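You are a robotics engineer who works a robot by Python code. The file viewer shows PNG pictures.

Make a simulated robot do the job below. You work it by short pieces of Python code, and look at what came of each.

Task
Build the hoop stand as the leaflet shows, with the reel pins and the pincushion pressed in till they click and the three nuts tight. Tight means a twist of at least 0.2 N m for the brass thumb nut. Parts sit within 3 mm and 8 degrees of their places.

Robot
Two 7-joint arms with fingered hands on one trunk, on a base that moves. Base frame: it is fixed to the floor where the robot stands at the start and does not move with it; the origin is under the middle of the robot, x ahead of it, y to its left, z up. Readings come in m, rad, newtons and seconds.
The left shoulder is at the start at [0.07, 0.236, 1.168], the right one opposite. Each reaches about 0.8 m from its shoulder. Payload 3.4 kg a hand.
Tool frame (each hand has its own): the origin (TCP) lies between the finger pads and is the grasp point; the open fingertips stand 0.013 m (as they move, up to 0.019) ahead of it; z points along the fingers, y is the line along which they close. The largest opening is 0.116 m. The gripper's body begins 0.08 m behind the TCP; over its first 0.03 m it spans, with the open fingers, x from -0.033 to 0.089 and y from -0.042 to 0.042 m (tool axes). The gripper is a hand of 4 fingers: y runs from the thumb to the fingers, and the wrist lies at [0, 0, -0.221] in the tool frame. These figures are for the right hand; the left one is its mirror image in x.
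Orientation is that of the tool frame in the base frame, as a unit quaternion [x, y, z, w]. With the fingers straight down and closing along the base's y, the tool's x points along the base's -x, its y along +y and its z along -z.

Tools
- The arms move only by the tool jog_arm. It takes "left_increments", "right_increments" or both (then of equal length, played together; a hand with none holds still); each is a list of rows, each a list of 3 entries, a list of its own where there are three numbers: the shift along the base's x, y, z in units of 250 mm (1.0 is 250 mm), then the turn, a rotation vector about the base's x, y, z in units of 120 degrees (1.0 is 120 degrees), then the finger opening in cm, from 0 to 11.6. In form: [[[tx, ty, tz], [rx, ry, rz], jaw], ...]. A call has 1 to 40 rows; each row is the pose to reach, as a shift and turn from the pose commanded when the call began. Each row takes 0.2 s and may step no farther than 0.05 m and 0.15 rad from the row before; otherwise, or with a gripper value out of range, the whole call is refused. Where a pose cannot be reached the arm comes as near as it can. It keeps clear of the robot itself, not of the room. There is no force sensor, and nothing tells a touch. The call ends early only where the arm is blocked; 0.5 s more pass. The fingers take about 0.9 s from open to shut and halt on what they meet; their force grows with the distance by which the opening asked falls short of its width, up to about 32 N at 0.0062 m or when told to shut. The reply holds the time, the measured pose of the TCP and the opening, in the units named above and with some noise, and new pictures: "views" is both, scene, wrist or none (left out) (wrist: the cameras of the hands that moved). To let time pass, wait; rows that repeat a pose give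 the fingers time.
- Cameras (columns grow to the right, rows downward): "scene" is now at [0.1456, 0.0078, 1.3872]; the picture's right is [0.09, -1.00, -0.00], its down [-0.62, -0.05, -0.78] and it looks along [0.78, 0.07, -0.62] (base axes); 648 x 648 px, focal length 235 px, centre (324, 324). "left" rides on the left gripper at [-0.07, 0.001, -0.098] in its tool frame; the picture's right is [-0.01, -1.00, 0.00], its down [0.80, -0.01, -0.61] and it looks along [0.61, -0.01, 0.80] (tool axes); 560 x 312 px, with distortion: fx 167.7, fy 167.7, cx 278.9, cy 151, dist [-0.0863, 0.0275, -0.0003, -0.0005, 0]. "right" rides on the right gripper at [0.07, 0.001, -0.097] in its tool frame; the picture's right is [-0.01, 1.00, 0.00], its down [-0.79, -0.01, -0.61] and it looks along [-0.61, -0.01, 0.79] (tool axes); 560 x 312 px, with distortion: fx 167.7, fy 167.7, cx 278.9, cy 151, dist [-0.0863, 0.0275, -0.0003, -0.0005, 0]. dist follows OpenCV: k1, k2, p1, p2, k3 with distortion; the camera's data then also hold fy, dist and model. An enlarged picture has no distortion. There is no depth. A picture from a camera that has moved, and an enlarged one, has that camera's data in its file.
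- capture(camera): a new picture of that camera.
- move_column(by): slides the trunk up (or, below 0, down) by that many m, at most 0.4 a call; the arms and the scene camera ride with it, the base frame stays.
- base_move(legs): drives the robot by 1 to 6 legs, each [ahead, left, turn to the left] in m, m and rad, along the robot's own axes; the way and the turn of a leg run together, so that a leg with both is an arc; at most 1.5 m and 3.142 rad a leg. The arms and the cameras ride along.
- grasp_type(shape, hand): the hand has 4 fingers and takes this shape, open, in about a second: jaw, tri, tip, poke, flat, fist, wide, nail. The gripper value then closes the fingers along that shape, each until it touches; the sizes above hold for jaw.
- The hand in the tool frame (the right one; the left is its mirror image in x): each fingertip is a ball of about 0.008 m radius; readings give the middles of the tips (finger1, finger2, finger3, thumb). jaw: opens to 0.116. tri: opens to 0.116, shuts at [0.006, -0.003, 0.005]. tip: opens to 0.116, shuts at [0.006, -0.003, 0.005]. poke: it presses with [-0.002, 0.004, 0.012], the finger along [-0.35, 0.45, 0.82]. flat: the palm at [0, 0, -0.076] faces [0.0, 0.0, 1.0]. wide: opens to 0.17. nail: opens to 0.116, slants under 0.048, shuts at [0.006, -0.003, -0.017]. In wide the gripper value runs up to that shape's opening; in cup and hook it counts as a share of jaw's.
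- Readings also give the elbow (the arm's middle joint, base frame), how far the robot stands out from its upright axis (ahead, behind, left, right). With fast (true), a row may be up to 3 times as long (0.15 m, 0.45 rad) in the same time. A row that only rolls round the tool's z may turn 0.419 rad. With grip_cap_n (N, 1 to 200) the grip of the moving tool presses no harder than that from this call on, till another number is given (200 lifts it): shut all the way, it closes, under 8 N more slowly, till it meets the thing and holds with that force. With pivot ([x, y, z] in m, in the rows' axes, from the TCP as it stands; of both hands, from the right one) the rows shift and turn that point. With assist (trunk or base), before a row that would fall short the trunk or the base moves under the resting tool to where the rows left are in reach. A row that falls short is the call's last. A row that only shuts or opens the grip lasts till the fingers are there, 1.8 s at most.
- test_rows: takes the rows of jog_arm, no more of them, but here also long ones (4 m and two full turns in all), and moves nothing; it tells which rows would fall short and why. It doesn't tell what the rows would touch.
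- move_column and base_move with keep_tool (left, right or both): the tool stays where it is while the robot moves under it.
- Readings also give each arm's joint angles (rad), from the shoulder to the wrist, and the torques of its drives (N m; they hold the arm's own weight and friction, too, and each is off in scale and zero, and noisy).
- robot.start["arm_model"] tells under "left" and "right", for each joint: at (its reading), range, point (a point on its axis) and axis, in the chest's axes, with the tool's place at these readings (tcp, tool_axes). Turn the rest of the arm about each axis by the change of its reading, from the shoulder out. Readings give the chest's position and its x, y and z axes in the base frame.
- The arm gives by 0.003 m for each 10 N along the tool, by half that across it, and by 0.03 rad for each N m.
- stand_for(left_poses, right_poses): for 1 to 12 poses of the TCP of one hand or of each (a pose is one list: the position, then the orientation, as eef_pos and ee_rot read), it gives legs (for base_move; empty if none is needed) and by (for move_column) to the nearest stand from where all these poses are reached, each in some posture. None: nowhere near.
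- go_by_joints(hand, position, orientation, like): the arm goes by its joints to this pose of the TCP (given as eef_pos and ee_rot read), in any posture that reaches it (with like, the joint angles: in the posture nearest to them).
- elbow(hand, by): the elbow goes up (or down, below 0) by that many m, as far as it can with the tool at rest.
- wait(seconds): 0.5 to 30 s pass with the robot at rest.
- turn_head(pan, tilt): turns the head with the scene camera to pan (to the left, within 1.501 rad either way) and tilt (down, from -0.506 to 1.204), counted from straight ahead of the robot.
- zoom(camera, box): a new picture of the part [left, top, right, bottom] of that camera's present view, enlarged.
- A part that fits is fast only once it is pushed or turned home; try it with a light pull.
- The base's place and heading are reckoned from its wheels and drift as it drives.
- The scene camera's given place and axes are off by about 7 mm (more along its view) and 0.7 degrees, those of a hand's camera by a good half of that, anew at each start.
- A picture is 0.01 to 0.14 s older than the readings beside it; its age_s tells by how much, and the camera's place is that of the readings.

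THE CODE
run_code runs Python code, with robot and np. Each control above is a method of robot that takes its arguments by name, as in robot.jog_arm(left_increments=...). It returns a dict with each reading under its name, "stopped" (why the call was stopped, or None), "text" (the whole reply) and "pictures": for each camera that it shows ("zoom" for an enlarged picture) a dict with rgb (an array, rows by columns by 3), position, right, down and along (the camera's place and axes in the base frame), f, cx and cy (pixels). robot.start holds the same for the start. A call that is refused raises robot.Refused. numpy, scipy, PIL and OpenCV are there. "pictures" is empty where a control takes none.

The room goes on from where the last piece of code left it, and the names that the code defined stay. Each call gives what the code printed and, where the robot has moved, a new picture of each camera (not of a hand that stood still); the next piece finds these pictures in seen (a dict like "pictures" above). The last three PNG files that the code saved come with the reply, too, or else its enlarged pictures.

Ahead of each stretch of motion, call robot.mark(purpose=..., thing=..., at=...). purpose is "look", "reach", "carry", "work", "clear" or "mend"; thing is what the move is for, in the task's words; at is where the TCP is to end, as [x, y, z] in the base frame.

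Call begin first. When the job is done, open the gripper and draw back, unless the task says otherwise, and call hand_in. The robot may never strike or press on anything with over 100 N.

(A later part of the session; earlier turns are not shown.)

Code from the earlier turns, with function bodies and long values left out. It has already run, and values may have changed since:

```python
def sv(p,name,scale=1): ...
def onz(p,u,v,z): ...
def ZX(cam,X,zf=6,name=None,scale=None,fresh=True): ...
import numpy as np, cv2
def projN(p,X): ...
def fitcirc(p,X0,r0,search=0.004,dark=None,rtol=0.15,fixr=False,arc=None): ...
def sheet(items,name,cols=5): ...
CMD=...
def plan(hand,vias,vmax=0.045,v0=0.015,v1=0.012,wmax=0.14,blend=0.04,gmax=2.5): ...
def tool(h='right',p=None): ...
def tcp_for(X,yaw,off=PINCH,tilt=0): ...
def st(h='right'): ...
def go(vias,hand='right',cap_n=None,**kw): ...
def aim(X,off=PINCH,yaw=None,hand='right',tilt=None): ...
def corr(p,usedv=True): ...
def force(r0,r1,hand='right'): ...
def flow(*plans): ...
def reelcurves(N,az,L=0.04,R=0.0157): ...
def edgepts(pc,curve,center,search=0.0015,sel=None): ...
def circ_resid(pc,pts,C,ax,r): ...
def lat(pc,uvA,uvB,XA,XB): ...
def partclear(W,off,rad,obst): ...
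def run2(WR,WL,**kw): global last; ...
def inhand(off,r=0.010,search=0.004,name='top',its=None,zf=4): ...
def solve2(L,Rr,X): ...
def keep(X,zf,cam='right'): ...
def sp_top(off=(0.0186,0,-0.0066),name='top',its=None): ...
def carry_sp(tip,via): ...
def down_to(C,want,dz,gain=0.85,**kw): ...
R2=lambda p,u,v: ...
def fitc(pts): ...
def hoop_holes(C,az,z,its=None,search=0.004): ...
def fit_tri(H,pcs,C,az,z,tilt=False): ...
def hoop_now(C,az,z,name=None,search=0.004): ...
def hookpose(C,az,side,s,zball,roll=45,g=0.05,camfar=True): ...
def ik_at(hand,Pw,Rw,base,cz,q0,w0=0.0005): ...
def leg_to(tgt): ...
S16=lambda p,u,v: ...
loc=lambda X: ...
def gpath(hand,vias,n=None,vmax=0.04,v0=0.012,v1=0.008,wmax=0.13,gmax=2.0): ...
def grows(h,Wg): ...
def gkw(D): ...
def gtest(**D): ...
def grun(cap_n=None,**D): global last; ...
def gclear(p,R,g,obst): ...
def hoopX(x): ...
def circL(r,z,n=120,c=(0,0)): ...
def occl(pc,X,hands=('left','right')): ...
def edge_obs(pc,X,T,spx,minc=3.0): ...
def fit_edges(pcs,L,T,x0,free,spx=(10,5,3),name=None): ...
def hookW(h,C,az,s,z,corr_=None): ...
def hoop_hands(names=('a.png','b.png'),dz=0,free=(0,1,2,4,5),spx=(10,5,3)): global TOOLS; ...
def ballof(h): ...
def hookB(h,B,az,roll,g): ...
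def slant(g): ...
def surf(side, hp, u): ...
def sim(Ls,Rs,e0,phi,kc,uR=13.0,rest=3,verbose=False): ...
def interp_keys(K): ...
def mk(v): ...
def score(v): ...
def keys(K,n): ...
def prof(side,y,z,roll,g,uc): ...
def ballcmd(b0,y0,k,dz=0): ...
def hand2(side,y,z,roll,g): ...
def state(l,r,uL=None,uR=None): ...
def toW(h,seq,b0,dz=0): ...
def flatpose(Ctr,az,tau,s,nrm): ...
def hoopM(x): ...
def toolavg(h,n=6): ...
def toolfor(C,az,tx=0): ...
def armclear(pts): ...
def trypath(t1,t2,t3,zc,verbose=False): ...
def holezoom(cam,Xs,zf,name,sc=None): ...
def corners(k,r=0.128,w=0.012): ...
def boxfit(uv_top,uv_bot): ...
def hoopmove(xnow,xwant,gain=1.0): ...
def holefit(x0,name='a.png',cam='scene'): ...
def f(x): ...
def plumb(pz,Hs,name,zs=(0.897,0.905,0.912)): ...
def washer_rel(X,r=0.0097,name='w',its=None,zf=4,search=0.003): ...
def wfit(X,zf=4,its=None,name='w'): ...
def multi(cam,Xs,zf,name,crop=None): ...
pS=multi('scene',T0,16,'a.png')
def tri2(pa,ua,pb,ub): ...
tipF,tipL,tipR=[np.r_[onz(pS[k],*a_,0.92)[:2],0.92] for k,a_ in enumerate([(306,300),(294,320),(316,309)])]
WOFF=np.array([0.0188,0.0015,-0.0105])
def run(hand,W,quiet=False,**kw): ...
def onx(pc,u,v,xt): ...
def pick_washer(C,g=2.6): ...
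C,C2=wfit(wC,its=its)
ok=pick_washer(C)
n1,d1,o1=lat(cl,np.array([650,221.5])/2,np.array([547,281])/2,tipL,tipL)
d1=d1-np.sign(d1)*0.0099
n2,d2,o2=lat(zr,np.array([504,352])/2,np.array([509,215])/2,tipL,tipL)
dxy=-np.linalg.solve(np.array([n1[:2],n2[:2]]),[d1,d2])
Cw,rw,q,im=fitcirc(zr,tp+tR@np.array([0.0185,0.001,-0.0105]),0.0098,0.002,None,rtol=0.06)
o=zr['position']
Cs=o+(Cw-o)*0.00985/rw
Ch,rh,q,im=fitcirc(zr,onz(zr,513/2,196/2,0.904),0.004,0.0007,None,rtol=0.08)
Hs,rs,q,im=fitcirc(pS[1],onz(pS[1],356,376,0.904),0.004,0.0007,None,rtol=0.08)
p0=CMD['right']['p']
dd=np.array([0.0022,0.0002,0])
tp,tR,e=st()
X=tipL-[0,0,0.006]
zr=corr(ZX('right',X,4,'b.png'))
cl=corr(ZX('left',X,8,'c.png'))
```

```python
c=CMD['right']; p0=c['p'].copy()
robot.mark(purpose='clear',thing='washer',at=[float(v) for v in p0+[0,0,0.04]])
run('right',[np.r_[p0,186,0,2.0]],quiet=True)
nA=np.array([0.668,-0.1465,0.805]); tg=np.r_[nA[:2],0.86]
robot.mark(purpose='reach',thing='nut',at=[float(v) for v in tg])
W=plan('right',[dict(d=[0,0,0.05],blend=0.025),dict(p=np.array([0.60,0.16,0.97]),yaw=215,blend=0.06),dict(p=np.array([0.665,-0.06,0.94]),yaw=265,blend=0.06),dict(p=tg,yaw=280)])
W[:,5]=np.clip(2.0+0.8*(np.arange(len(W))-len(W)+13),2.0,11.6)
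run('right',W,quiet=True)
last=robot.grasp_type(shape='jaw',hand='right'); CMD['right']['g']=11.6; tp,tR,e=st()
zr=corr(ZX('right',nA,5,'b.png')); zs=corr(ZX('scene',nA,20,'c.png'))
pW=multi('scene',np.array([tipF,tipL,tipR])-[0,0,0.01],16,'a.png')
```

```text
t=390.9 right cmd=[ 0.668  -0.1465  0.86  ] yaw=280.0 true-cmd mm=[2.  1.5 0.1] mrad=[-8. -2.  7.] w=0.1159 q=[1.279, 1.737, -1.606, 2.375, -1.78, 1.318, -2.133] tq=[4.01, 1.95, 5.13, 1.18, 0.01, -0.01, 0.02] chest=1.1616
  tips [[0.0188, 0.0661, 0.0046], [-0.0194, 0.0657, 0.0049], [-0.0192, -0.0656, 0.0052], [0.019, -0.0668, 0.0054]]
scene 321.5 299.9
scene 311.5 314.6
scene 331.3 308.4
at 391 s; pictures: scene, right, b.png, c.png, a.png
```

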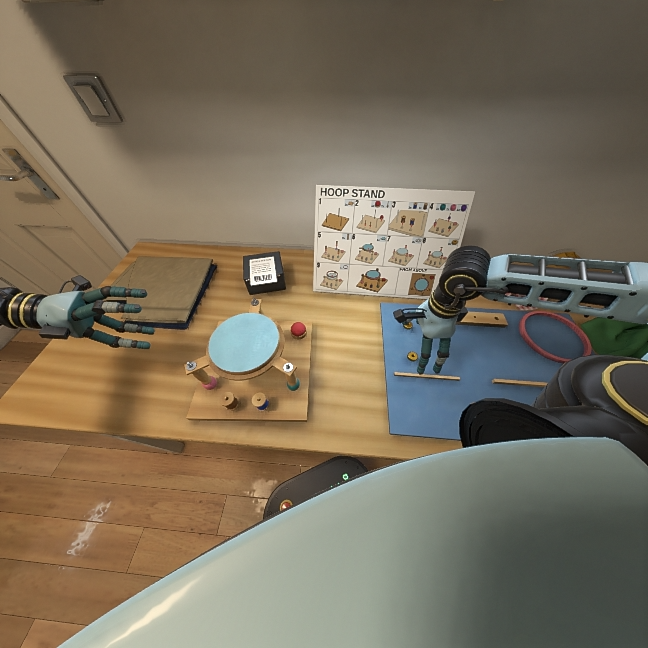

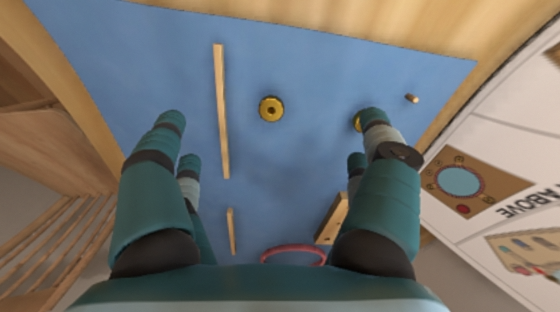

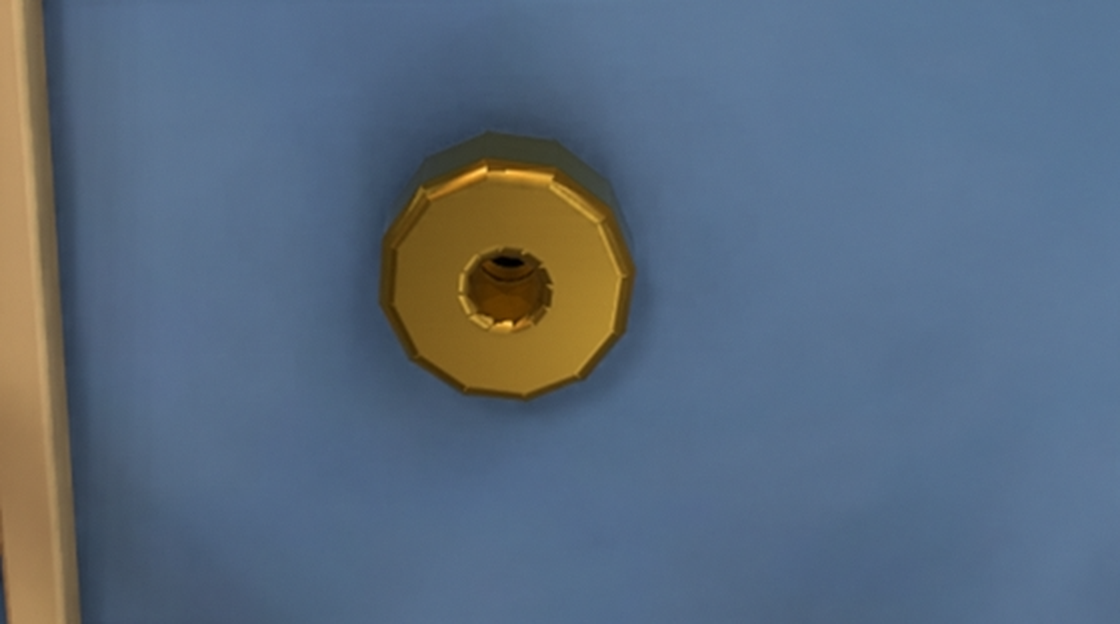

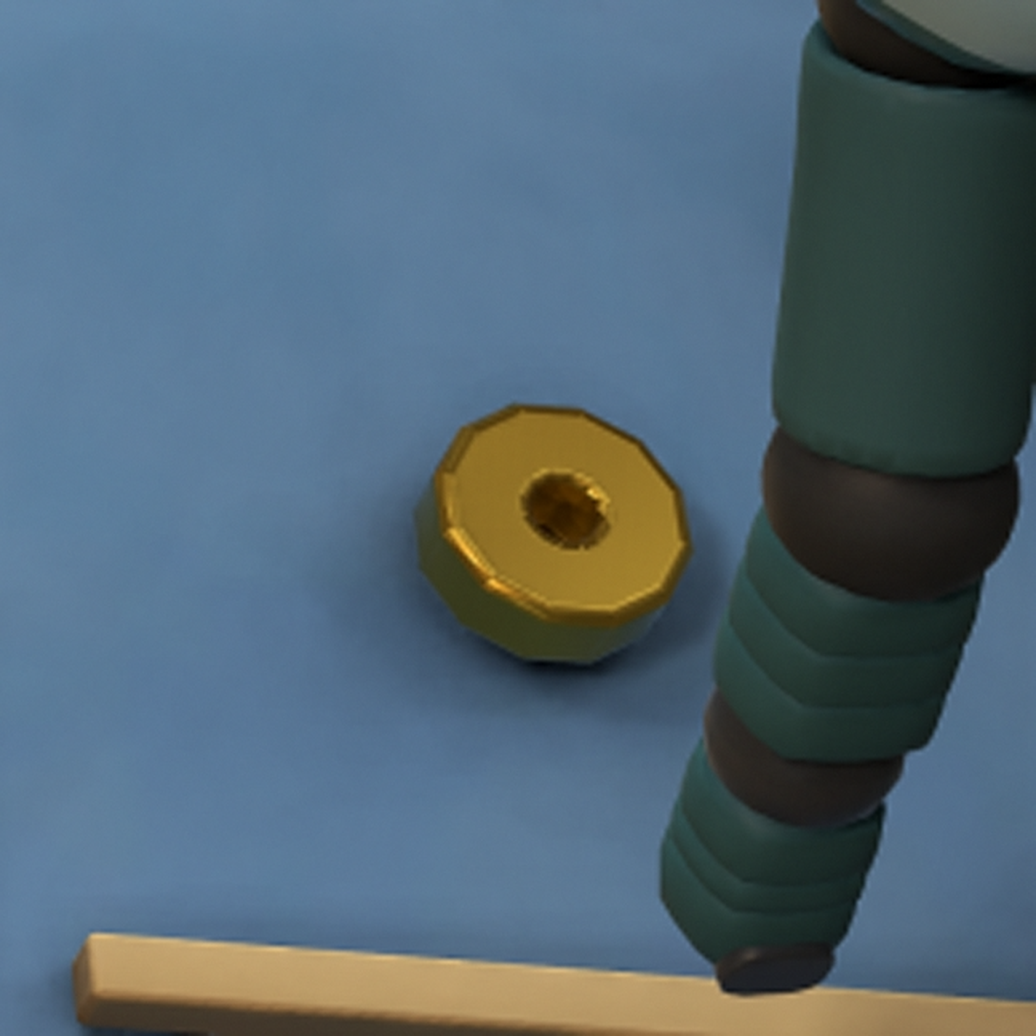

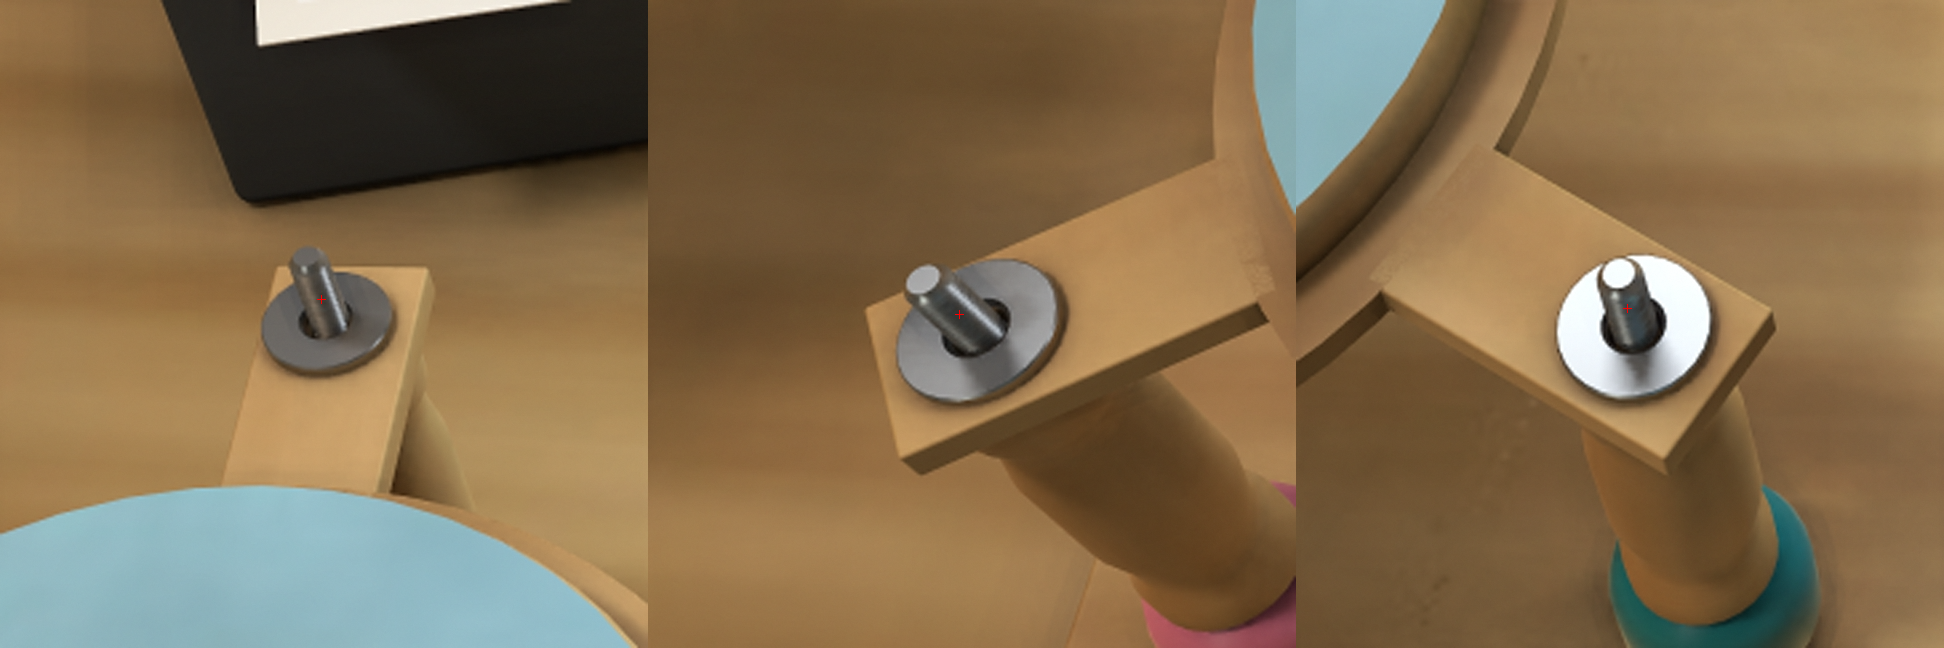

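```python
X,e=tri2(zr,(506/2,290/2),zs,(566/1.6,511/1.6)); print('top',X,e)
cn=np.array([(488,158),(557,167),(611,209),(636,272),(627,335),(584,378),(526,401),(464,392),(411,358),(380,304),(384,241),(424,186)])/2
for z in (0.803,0.804,0.805):
    P_=np.array([onz(zr,u,v,z) for u,v in cn]); c=P_.mean(0); print(z,c.round(4),np.linalg.norm(P_-c,axis=1).mean()*1000,(np.degrees(np.arctan2(*(P_-c)[:,1::-1].T))%30).round(0))
P_=np.array([onz(zr,u,v,0.804) for u,v in cn])
for k,uv in ((0,(489,130)),(1,(557,140))):
    zz=np.linspace(0.785,0.804,191); d=[np.linalg.norm(projN(zr,np.array([[*P_[k,:2],z]]))[0]-np.array(uv)/2) for z in zz]; print('head bottom',zz[np.argmin(d)],min(d))
zl=ZX('left',np.array([0.767,-0.141,0.797]),30,'a.png')
z=robot.zoom(camera='scene',box=[402,236,436,270])['pictures']['zoom']; sv(z,'c.png',1.3)
```

```text
top [ 0.667  -0.1461  0.8002] 0.0016107859980661798
0.803 [ 0.6669 -0.1435  0.803 ] 12.68224865384998 [17. 17. 18. 16. 16. 17. 17. 17. 17. 18. 18. 17.]
0.804 [ 0.6669 -0.1431  0.804 ] 12.598426778652124 [17. 17. 18. 16. 16. 17. 17. 17. 17. 18. 18. 17.]
0.805 [ 0.6668 -0.1427  0.805 ] 12.514604903454261 [17. 17. 18. 16. 16. 17. 17. 17. 17. 18. 18. 17.]
head bottom 0.7964 0.9787311622693617
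head bottom 0.7967000000000001 0.15895347669483112
at 391 s; pictures: a.png, c.png
```

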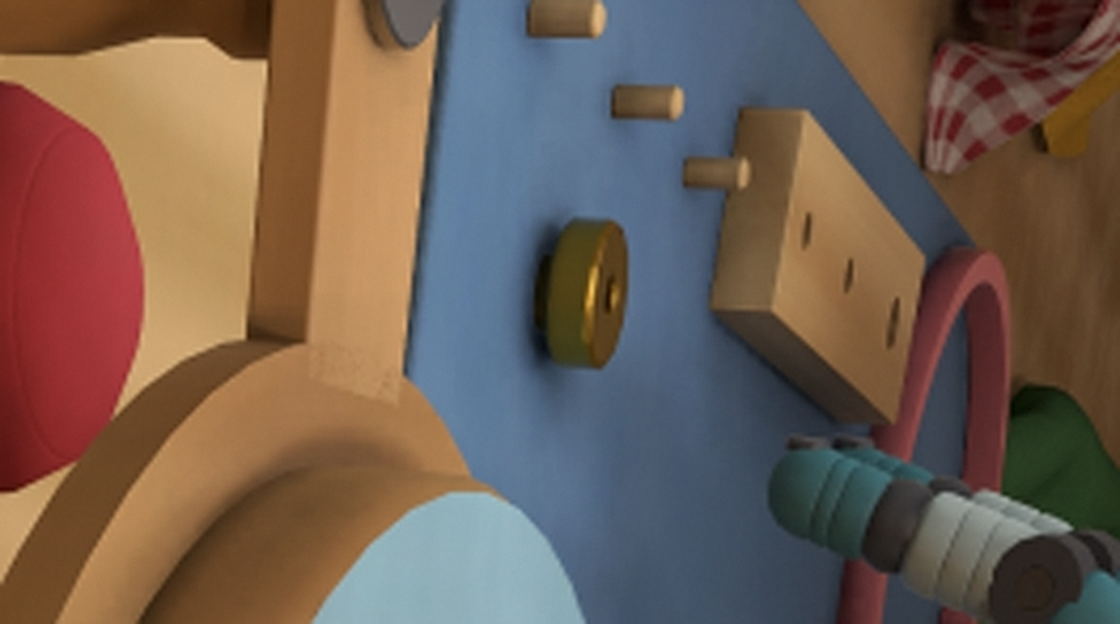

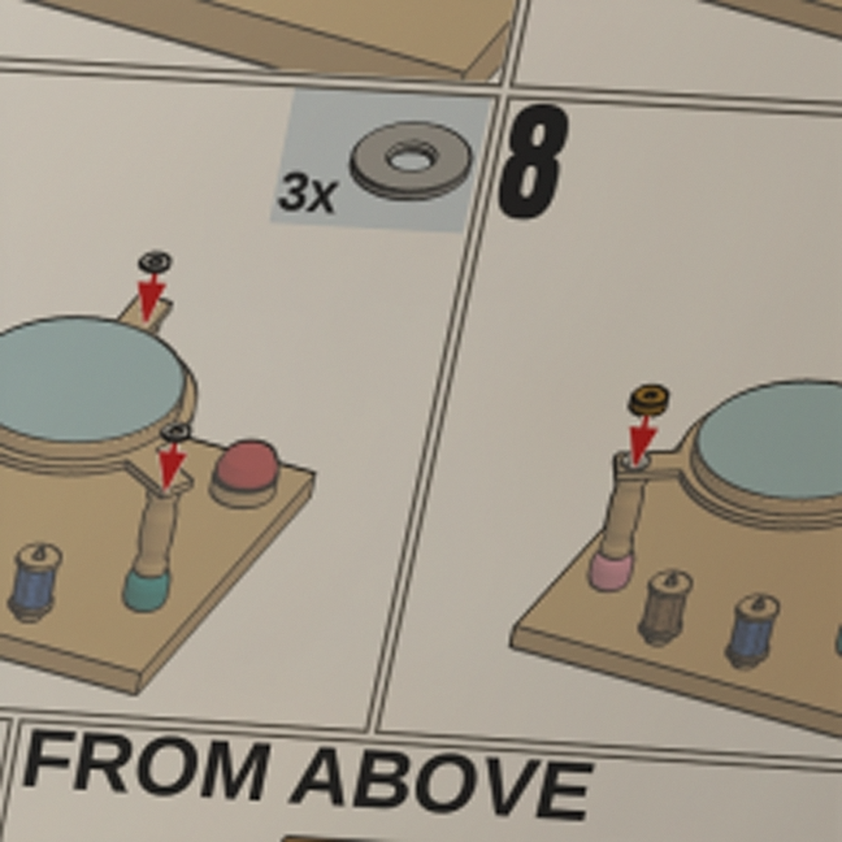

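```python
nA=np.array([0.6670,-0.1445,0.8016])
tg=aim(np.r_[nA[:2],0.7980],[0,0,0.005],287)
robot.mark(purpose='reach',thing='nut',at=[float(v) for v in tg])
r0=last
tp,tR,e=go([dict(p=tg+[0,0,0.022],yaw=287,g=2.6,blend=0.01),dict(p=tg)],v1=0.005,gmax=2.6)
print(force(r0,last))
def nutfit(X,zf=4,name=None,cam='right'):
    """nut top: centre from the chamfered hole and from the outline"""
    zz=corr(ZX(cam,X,zf,name)); C,rr,q,im=fitcirc(zz,np.array(X),0.0115,0.002,None,rtol=0.06); tp,tR=tool()
    print('nut',C.round(4),round(rr*1000,2),np.round(q,2),'rel',(tR.T@(C-tp)*1000).round(2)); return C,zz,im
C,zr,im=nutfit(nA,4,'b.png'); sheet([('n',im)],'a.png')
```

```text
t=392.7 right cmd=[ 0.665  -0.1459  0.8029] yaw=287.0 true-cmd mm=[1.1 0.2 0.8] mrad=[-3. -4.  8.] w=0.0276 q=[1.164, 1.655, -1.695, 2.302, -1.925, 1.162, -2.201] tq=[3.62, 2.78, 4.91, 1.41, 0.01, -0.08, 0.04] chest=1.1616
  tips [[0.019, 0.021, 0.0043], [-0.019, 0.0209, 0.0034], [-0.0187, -0.0206, 0.0041], [0.0182, -0.0195, 0.0039]]
[-0.1  0.1 -0.5]
nut [ 0.6658 -0.1457  0.8016] 11.96 [0.26 0.97] rel [ 0.07 -0.24  2.1 ]
at 393 s; pictures: scene, right, b.png, a.png
```

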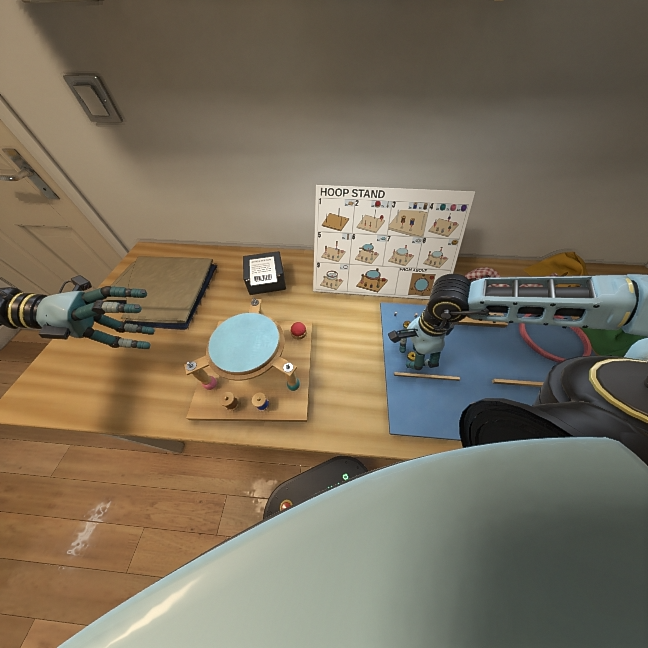

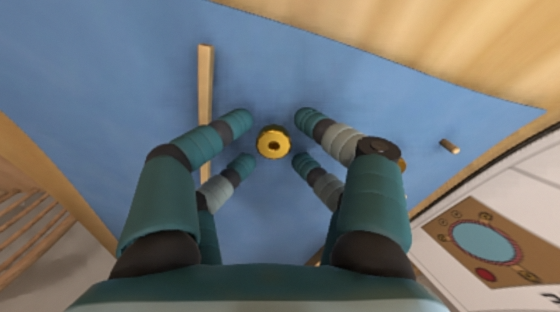

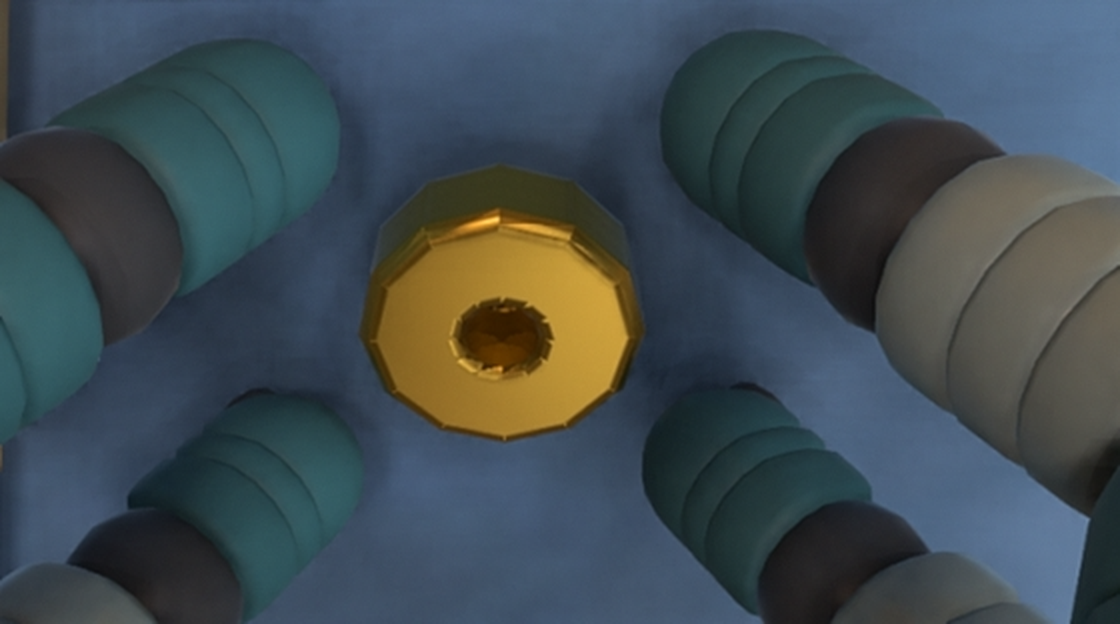

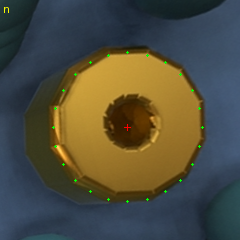

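```python
c=CMD['right']; p0=c['p']-[0,0,0.0026]
robot.mark(purpose='reach',thing='nut',at=[float(v) for v in p0])
run('right',[np.r_[p0,287,0,2.0],np.r_[p0,287,0,0]],quiet=True,grip_cap_n=30); st()
ZX('right',nA,4,'a.png')
robot.mark(purpose='carry',thing='nut',at=[float(v) for v in p0+[0,0,0.008]])
run('right',[np.r_[p0+[0,0,z],287,0,0] for z in (0.002,0.005,0.008)],quiet=True); tp,tR,e=st()
ZX('right',tp,4,'b.png')
```

```text
t=394.4 right cmd=[ 0.665  -0.1459  0.8003] yaw=287.0 true-cmd mm=[1.4 0.6 1.2] mrad=[-4. -3.  8.] w=0.0 q=[1.157, 1.649, -1.698, 2.295, -1.93, 1.155, -2.201] tq=[3.34, 3.47, 4.48, 1.73, -0.01, -0.01, 0.09] chest=1.1616
  tips [[0.0188, 0.0031, 0.0033], [-0.018, 0.0028, 0.0046], [-0.0187, -0.0033, 0.0039], [0.0181, -0.0035, 0.0029]]
t=395.5 right cmd=[ 0.665  -0.1459  0.8083] yaw=287.0 true-cmd mm=[0.6 1.2 0.2] mrad=[-4. -4.  7.] w=0.0 q=[1.168, 1.667, -1.682, 2.313, -1.913, 1.175, -2.208] tq=[4.43, 3.33, 5.21, 1.74, 0.11, 0.04, -0.01] chest=1.1616
  tips [[0.0188, 0.0031, 0.0033], [-0.018, 0.0028, 0.0046], [-0.0187, -0.0033, 0.0039], [0.0181, -0.0035, 0.0029]]
at 395 s; pictures: scene, right, a.png, b.png
```

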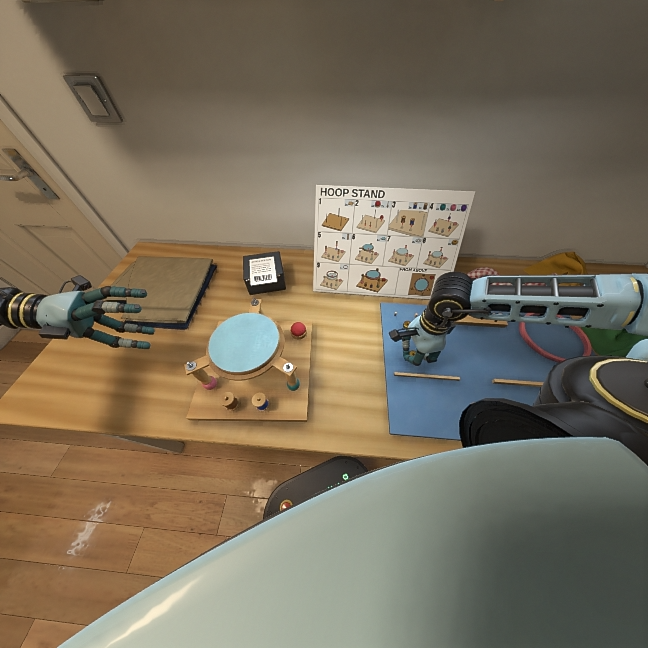

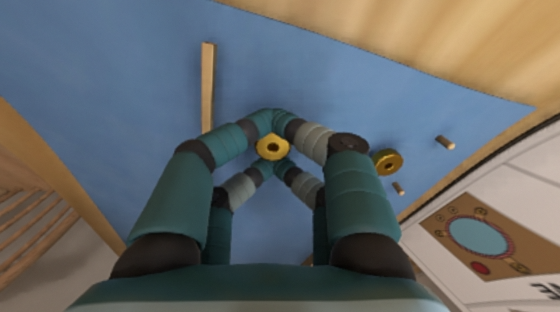

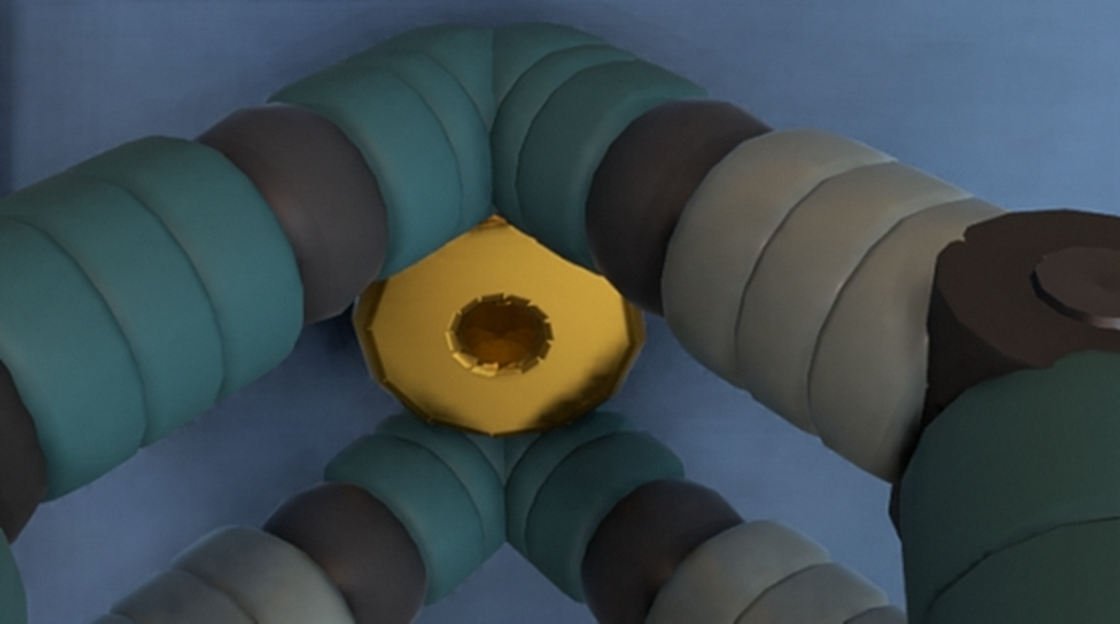

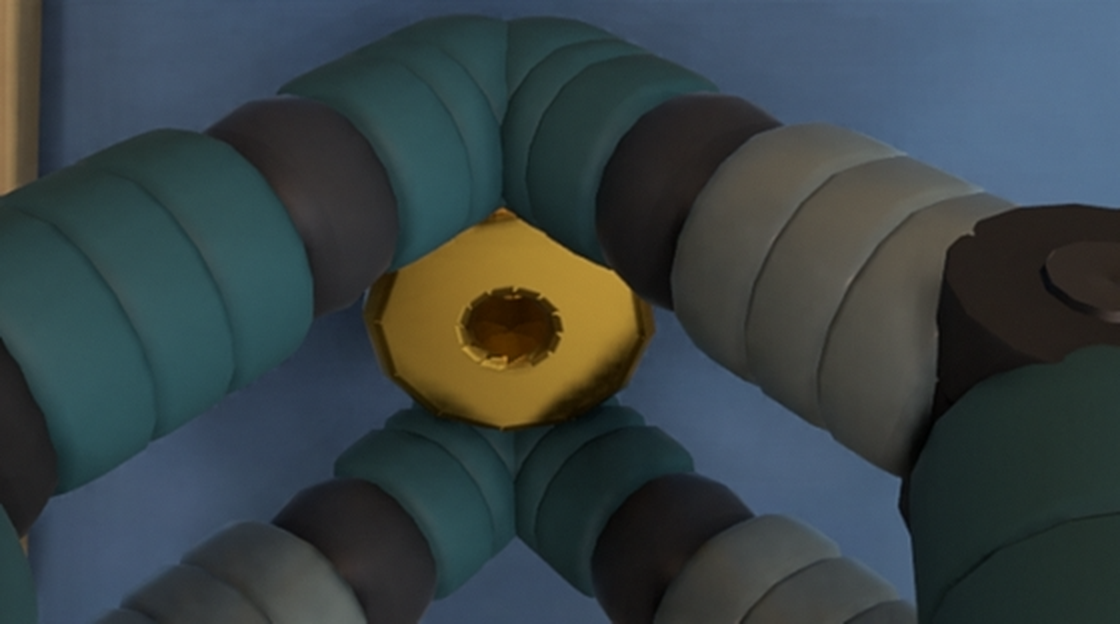

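```python
def nuthole(zt=0.0,zf=5,its=None):
    tp,tR=tool(); X=tp+tR@np.array([0,0,zt]); zz=corr(ZX('right',X,zf)); C,rr,q,im=fitcirc(zz,X,0.0043,0.0012,None,rtol=0.1)
    if its is not None: its.append((f'r{rr*1000:.2f}',im))
    rel=tR.T@(C-tp); print('nut hole',C.round(4),round(rr*1000,2),np.round(q,2),'rel',(rel*1000).round(2)); return rel
its=[]; rel=nuthole(its=its)
tg=np.array([0.5501,0.1464,0.9375])-[0.0003,0.0012,0.0008]
robot.mark(purpose='carry',thing='nut',at=[float(v) for v in tg])
tp,tR,e=go([dict(d=[0,0.005,0.06],blend=0.03),dict(p=np.array([0.645,-0.03,0.965]),yaw=315,blend=0.06),dict(p=tg+[0,0,0.03],yaw=366,blend=0.02),dict(p=tg,yaw=370)],vmax=0.04,v0=0.01,v1=0.005)
rel=nuthole(its=its); sheet(its,'a.png')
X=tipR+[0,0,0.003]; zr=corr(ZX('right',X,2.5,'b.png')); cl=corr(ZX('left',X,12,'c.png')); zs=corr(ZX('scene',X,12,'a.png'))
```

```text
nut hole [ 0.6658 -0.1453  0.8085] 4.48 [0.06 0.97] rel [-0.6  -0.02  0.  ]
t=399.9 right cmd=[0.5498 0.1452 0.9367] yaw=370.0 true-cmd mm=[0.9 0.9 1. ] mrad=[5. 1. 7.] w=0.0 q=[1.51, 0.527, -1.538, 2.121, -1.62, 1.595, -2.777] tq=[9.65, 0.03, 5.97, 0.52, -0.03, -0.13, 0.08] chest=1.1678
  tips [[0.0188, 0.0031, 0.0033], [-0.018, 0.0028, 0.0046], [-0.0187, -0.0033, 0.0039], [0.0181, -0.0035, 0.0029]]
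nut hole [0.551  0.1462 0.9377] 4.25 [0.09 0.85] rel [-0.29  0.08  0.  ]
at 400 s; pictures: scene, right, b.png, c.png, a.png
```

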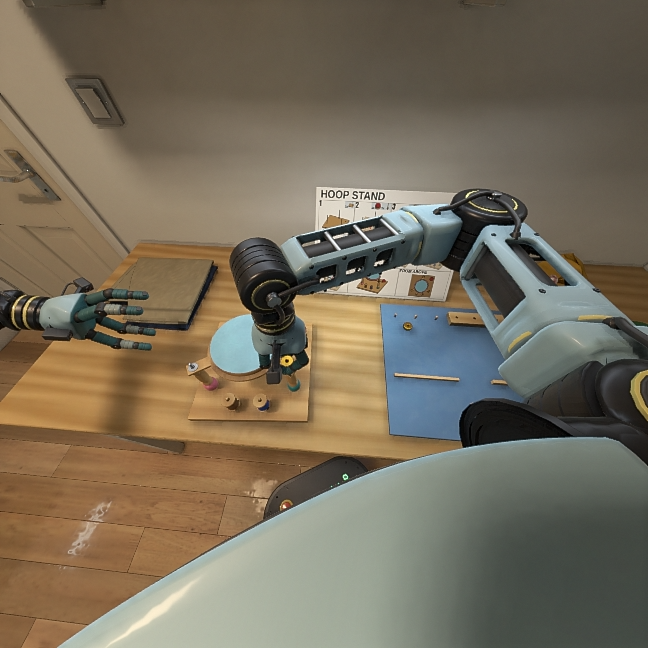

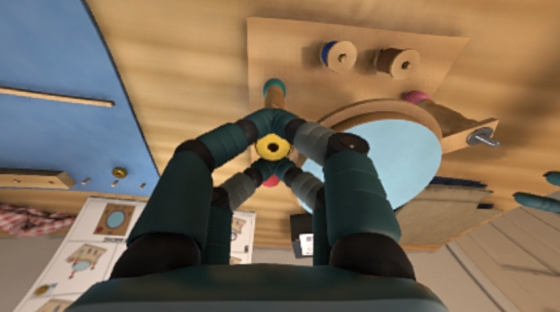

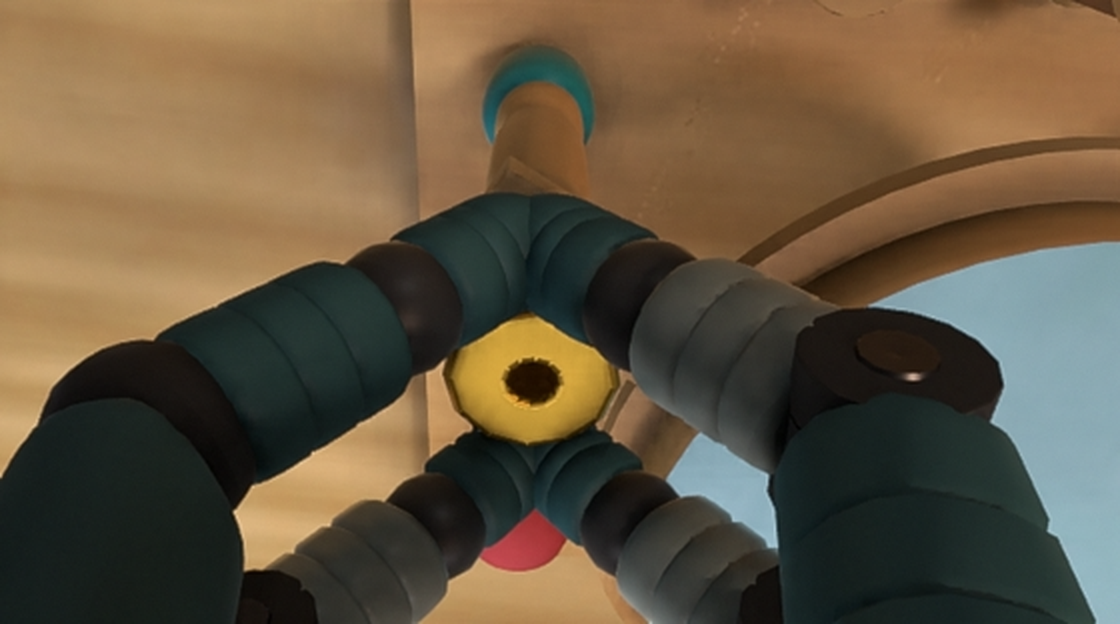

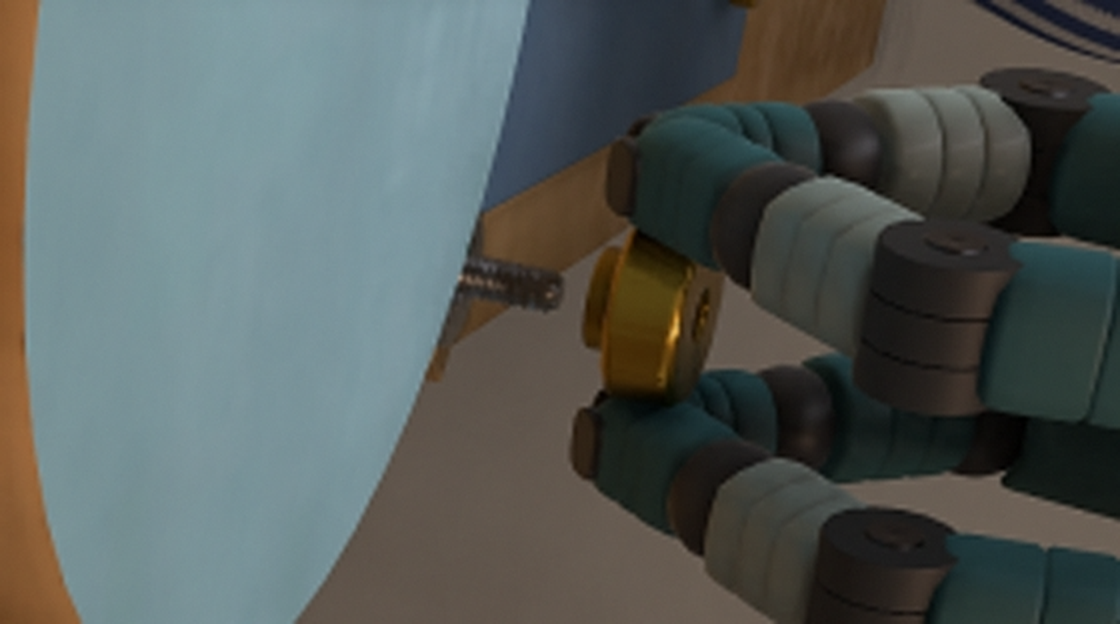

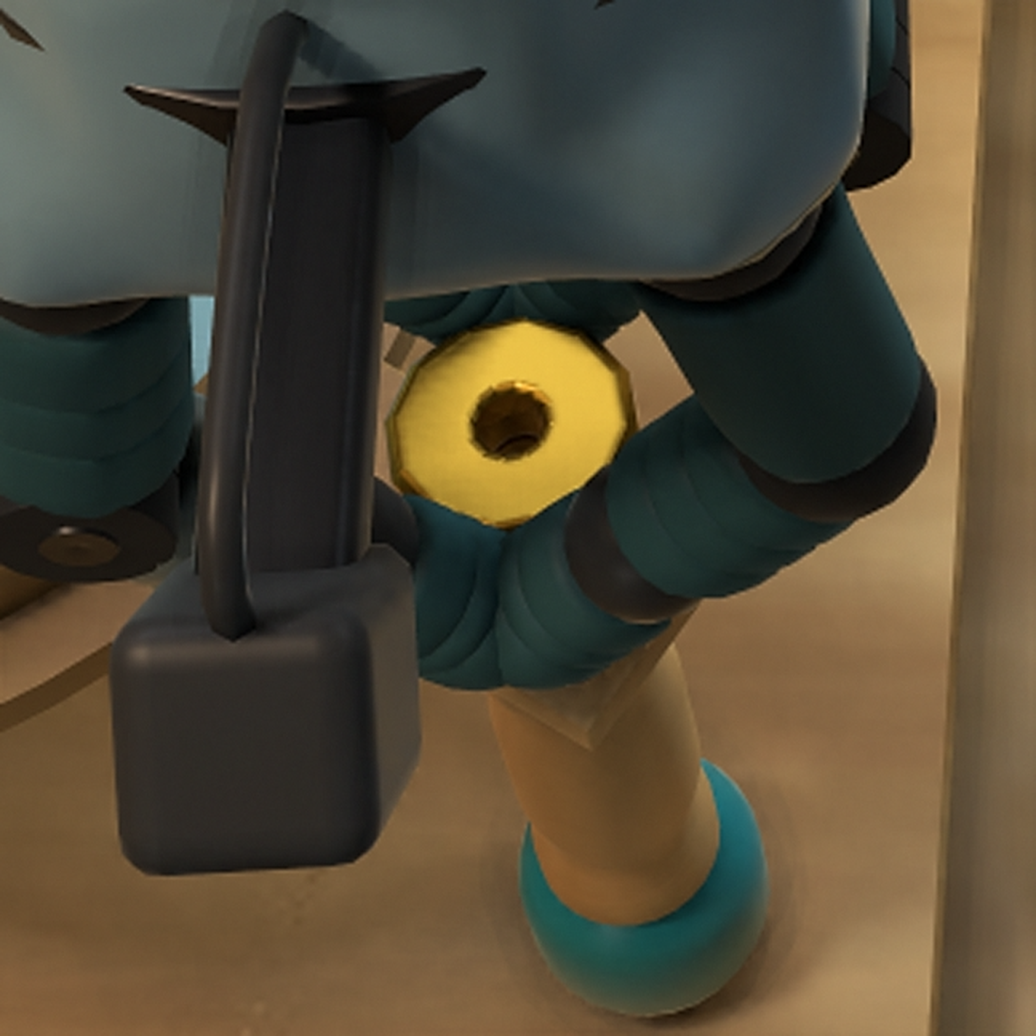

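```python
n1,d1,o1=lat(cl,np.array([598,298])/2,np.array([560,292])/2,tipR,tipR); print('left boss',d1*1000,n1,o1)
n1b,d1b,o1b=lat(cl,np.array([702,314])/2,np.array([560,292])/2,tipR,tipR); print('left top',d1b*1000,o1b)
ztop=0.9195+(o1b[0][2]-o1b[1][2])
cor0=onz(pW[2],1665-1296,457,0.904); tip0=onz(pW[2],1617-1296,274,0.9195); cor1=onz(zs,590/1.6,729/1.6,0.904)
nut=onz(zs,511/1.6,421/1.6,ztop); print(cor0,tip0,cor1,nut,'nut-rod',((nut-cor1)-(tip0-cor0))[:2]*1000,'no ref',(nut-tip0)[:2]*1000)
n2,d2,o2=lat(zr,np.array([532,381])/2,np.array([538,115])/2,tipR,tipR); print('right: nut vs bead/spacer',d2*1000,n2)
print(onz(zr,511/2,159/2,0.904))
```

```text
left boss 0.19903481148513788 [ 0.9825 -0.1865  0.    ] [array([0.5514, 0.1454, 0.9239]), array([0.5512, 0.1454, 0.9186])]
left top 0.7890687519650722 [array([0.552 , 0.1452, 0.9381]), array([0.5512, 0.1454, 0.9186])]
[0.5332 0.1381 0.904 ] [0.55   0.1457 0.9195] [0.5332 0.1379 0.904 ] [0.5508 0.1454 0.939 ] nut-rod [ 0.7547 -0.093 ] no ref [ 0.7531 -0.2893]
right: nut vs bead/spacer 0.22553229457134386 [-0.1276  0.9918  0.    ]
[0.5311 0.139  0.904 ]
at 400 s; pictures: none, as the robot has not moved
```

```python
p0=CMD['right']['p']; r0=last; rh=last
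robot.mark(purpose='carry',thing='nut',at=[float(v) for v in p0-[0.0003,0,0.008]])
run('right',[np.r_[p0-[0.0003,0,z],370,0,0] for z in (0.003,0.0055,0.007,0.008)],quiet=True); tp,tR,e=st(); print(force(r0,last))
rel=nuthole(); cl=corr(ZX('left',tipR+[0,0,0.003],12,'c.png'))
```

```text
t=401.0 right cmd=[0.5495 0.1452 0.9287] yaw=370.0 true-cmd mm=[1.3 0.3 1.9] mrad=[ 5. -0.  6.] w=0.0 q=[1.497, 0.525, -1.552, 2.121, -1.639, 1.585, -2.775] tq=[9.48, -0.78, 5.94, 0.47, -0.03, -0.08, 0.05] chest=1.1678
  tips [[0.0188, 0.0031, 0.0033], [-0.018, 0.0028, 0.0046], [-0.0187, -0.0033, 0.0039], [0.0181, -0.0035, 0.0029]]
[-0.1 -0.1 -0.2]
nut hole [0.5511 0.1456 0.9306] 4.26 [0.08 0.86] rel [-0.31  0.1   0.  ]
at 401 s; pictures: scene, right, c.png
```

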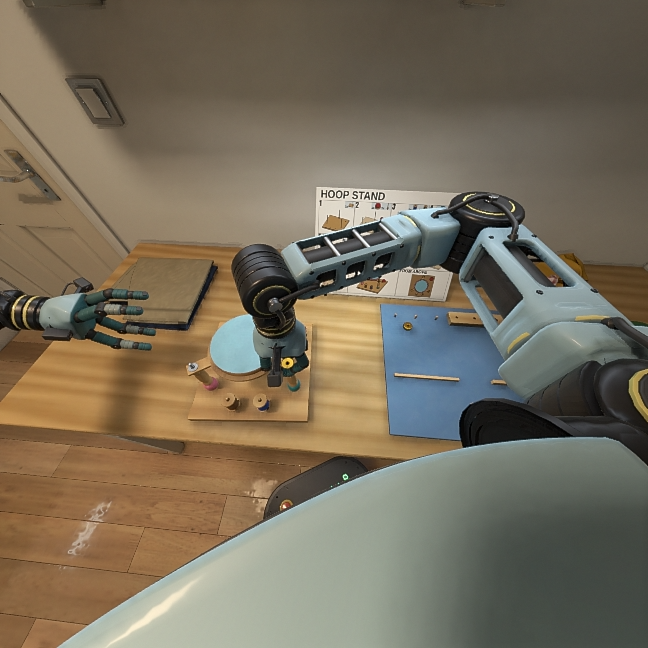

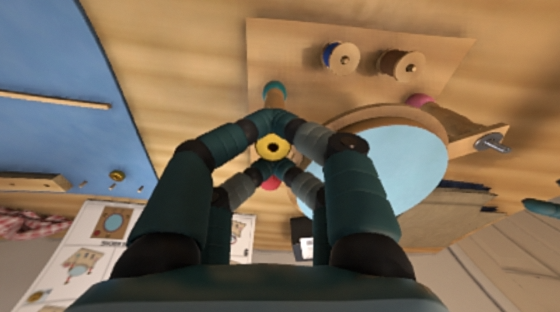

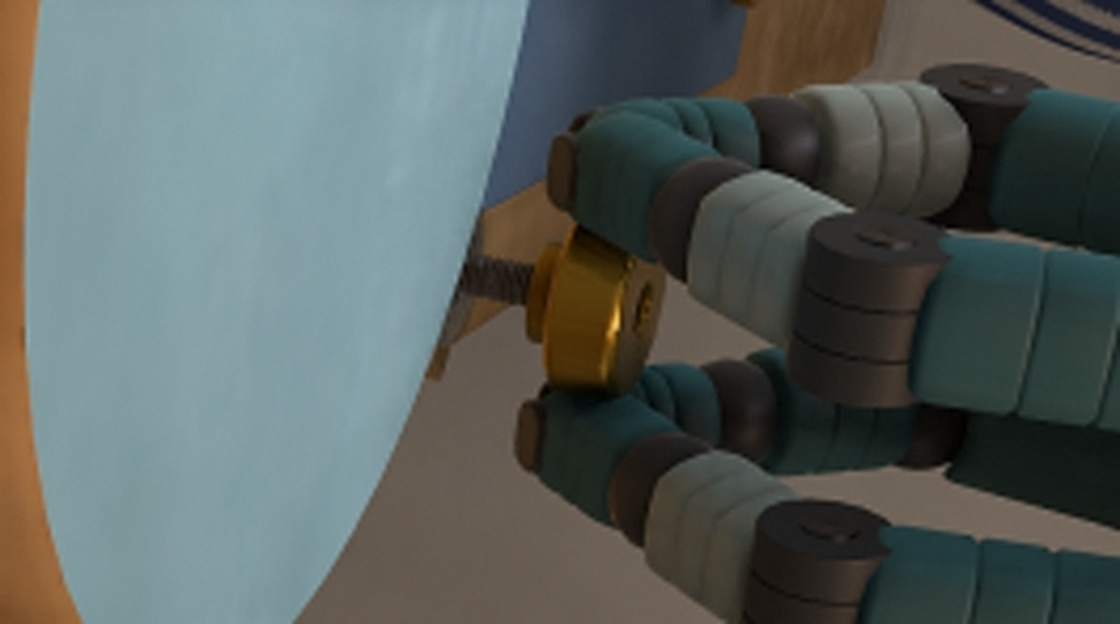

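```python
def sink(step=0.002,n=4,fstop=-2.5):
    r0=last
    for i in range(n):
        c=CMD['right']; run('right',[np.r_[c['p']-[0,0,step],c['yaw'],0,0]],quiet=True); F=force(r0,last); tp,tR=tool()
        print('cmd z',CMD['right']['p'][2].round(4),'err',((tp-CMD['right']['p'])*1000).round(1),'F',F,last['right_joint torques'])
        if F[2]<fstop: break
robot.mark(purpose='work',thing='nut',at=[float(v) for v in CMD['right']['p']-[0,0,0.006]])
sink(0.002,3); tp,tR,e=st()
rel=nuthole(); cl=corr(ZX('left',tipR+[0,0,0.003],12,'c.png'))
```

```text
cmd z 0.9267 err [0.9 2.3 1.1] F [ 0.2 -0.   0.1] [9.5, -0.06, 6.04, 0.28, -0.03, -0.08, 0.04]
cmd z 0.9247 err [1.6 0.7 0.6] F [ 0.1 -0.   0.5] [9.62, -0.88, 6.07, 0.41, -0.03, -0.06, 0.06]
cmd z 0.9227 err [0.6 1.8 0.1] F [-0.2  0.7  0.5] [9.71, -1.11, 6.19, 0.56, -0.1, -0.23, 0.07]
t=403.0 right cmd=[0.5495 0.1452 0.9227] yaw=370.0 true-cmd mm=[0.6 1.8 0. ] mrad=[6. 0. 6.] w=0.0 q=[1.485, 0.524, -1.566, 2.117, -1.658, 1.573, -2.777] tq=[9.71, -1.11, 6.19, 0.56, -0.1, -0.23, 0.07] chest=1.1678
  tips [[0.0188, 0.0031, 0.0033], [-0.018, 0.0028, 0.0046], [-0.0187, -0.0033, 0.0039], [0.0181, -0.0035, 0.0029]]
nut hole [0.5508 0.147  0.9227] 4.03 [0.06 0.75] rel [-0.66 -0.18 -0.  ]
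at 403 s; pictures: scene, right, c.png
```

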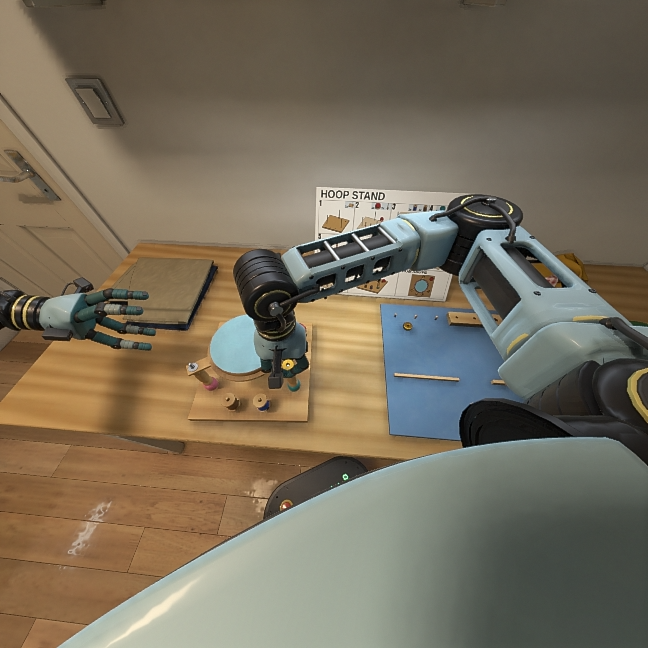

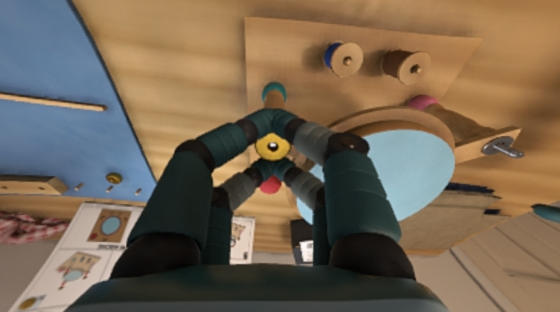

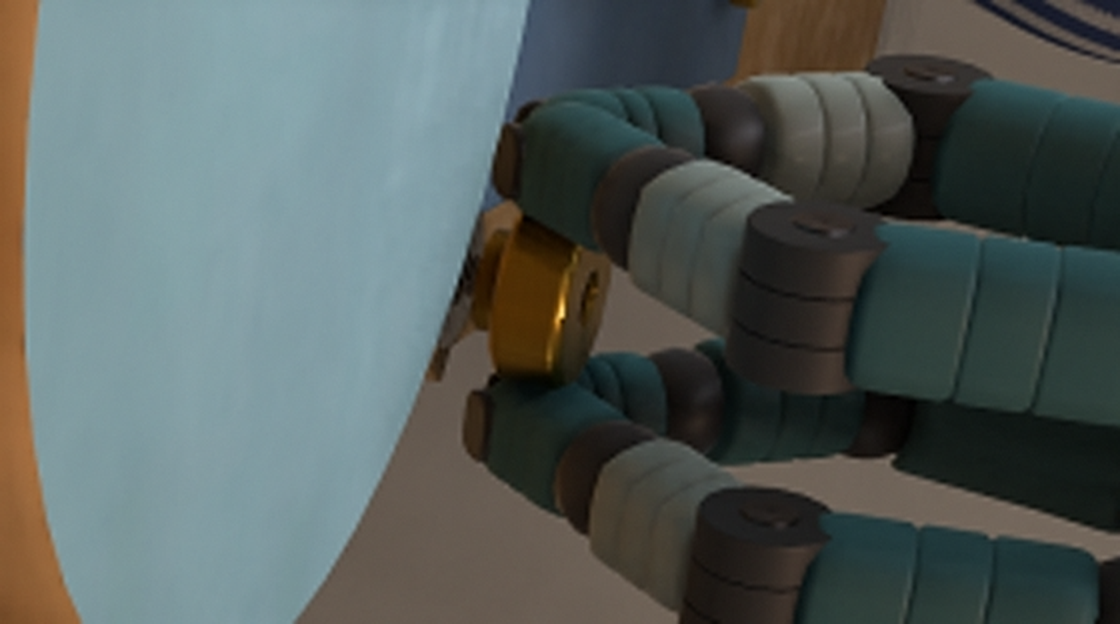

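```python
sink(0.0015,3); tp,tR,e=st()
rel=nuthole(); cl=corr(ZX('left',tipR+[0,0,0.003],12,'c.png')); ZX('right',tp,5,'b.png')
```

```text
cmd z 0.9212 err [0.6 1.7 1.6] F [-0.2 -0.1  0.4] [9.69, -0.72, 6.32, 0.75, -0.05, -0.25, 0.08]
cmd z 0.9197 err [0.5 1.7 1.7] F [-0.8 -0.2 -4.6] [8.37, -0.52, 4.79, 0.3, 0.17, -0.34, 0.01]
t=403.8 right cmd=[0.5495 0.1452 0.9197] yaw=370.0 true-cmd mm=[0.5 1.7 1.7] mrad=[ 6. -1.  5.] w=0.0 q=[1.484, 0.524, -1.567, 2.119, -1.662, 1.571, -2.777] tq=[8.37, -0.52, 4.79, 0.3, 0.17, -0.34, 0.01] chest=1.1679
  tips [[0.0188, 0.0031, 0.0033], [-0.018, 0.0028, 0.0046], [-0.0187, -0.0033, 0.0039], [0.0181, -0.0035, 0.0029]]
nut hole [0.5512 0.1469 0.9214] 4.01 [0.1  0.74] rel [-1.24 -0.22  0.  ]
at 404 s; pictures: scene, c.png, b.png
```

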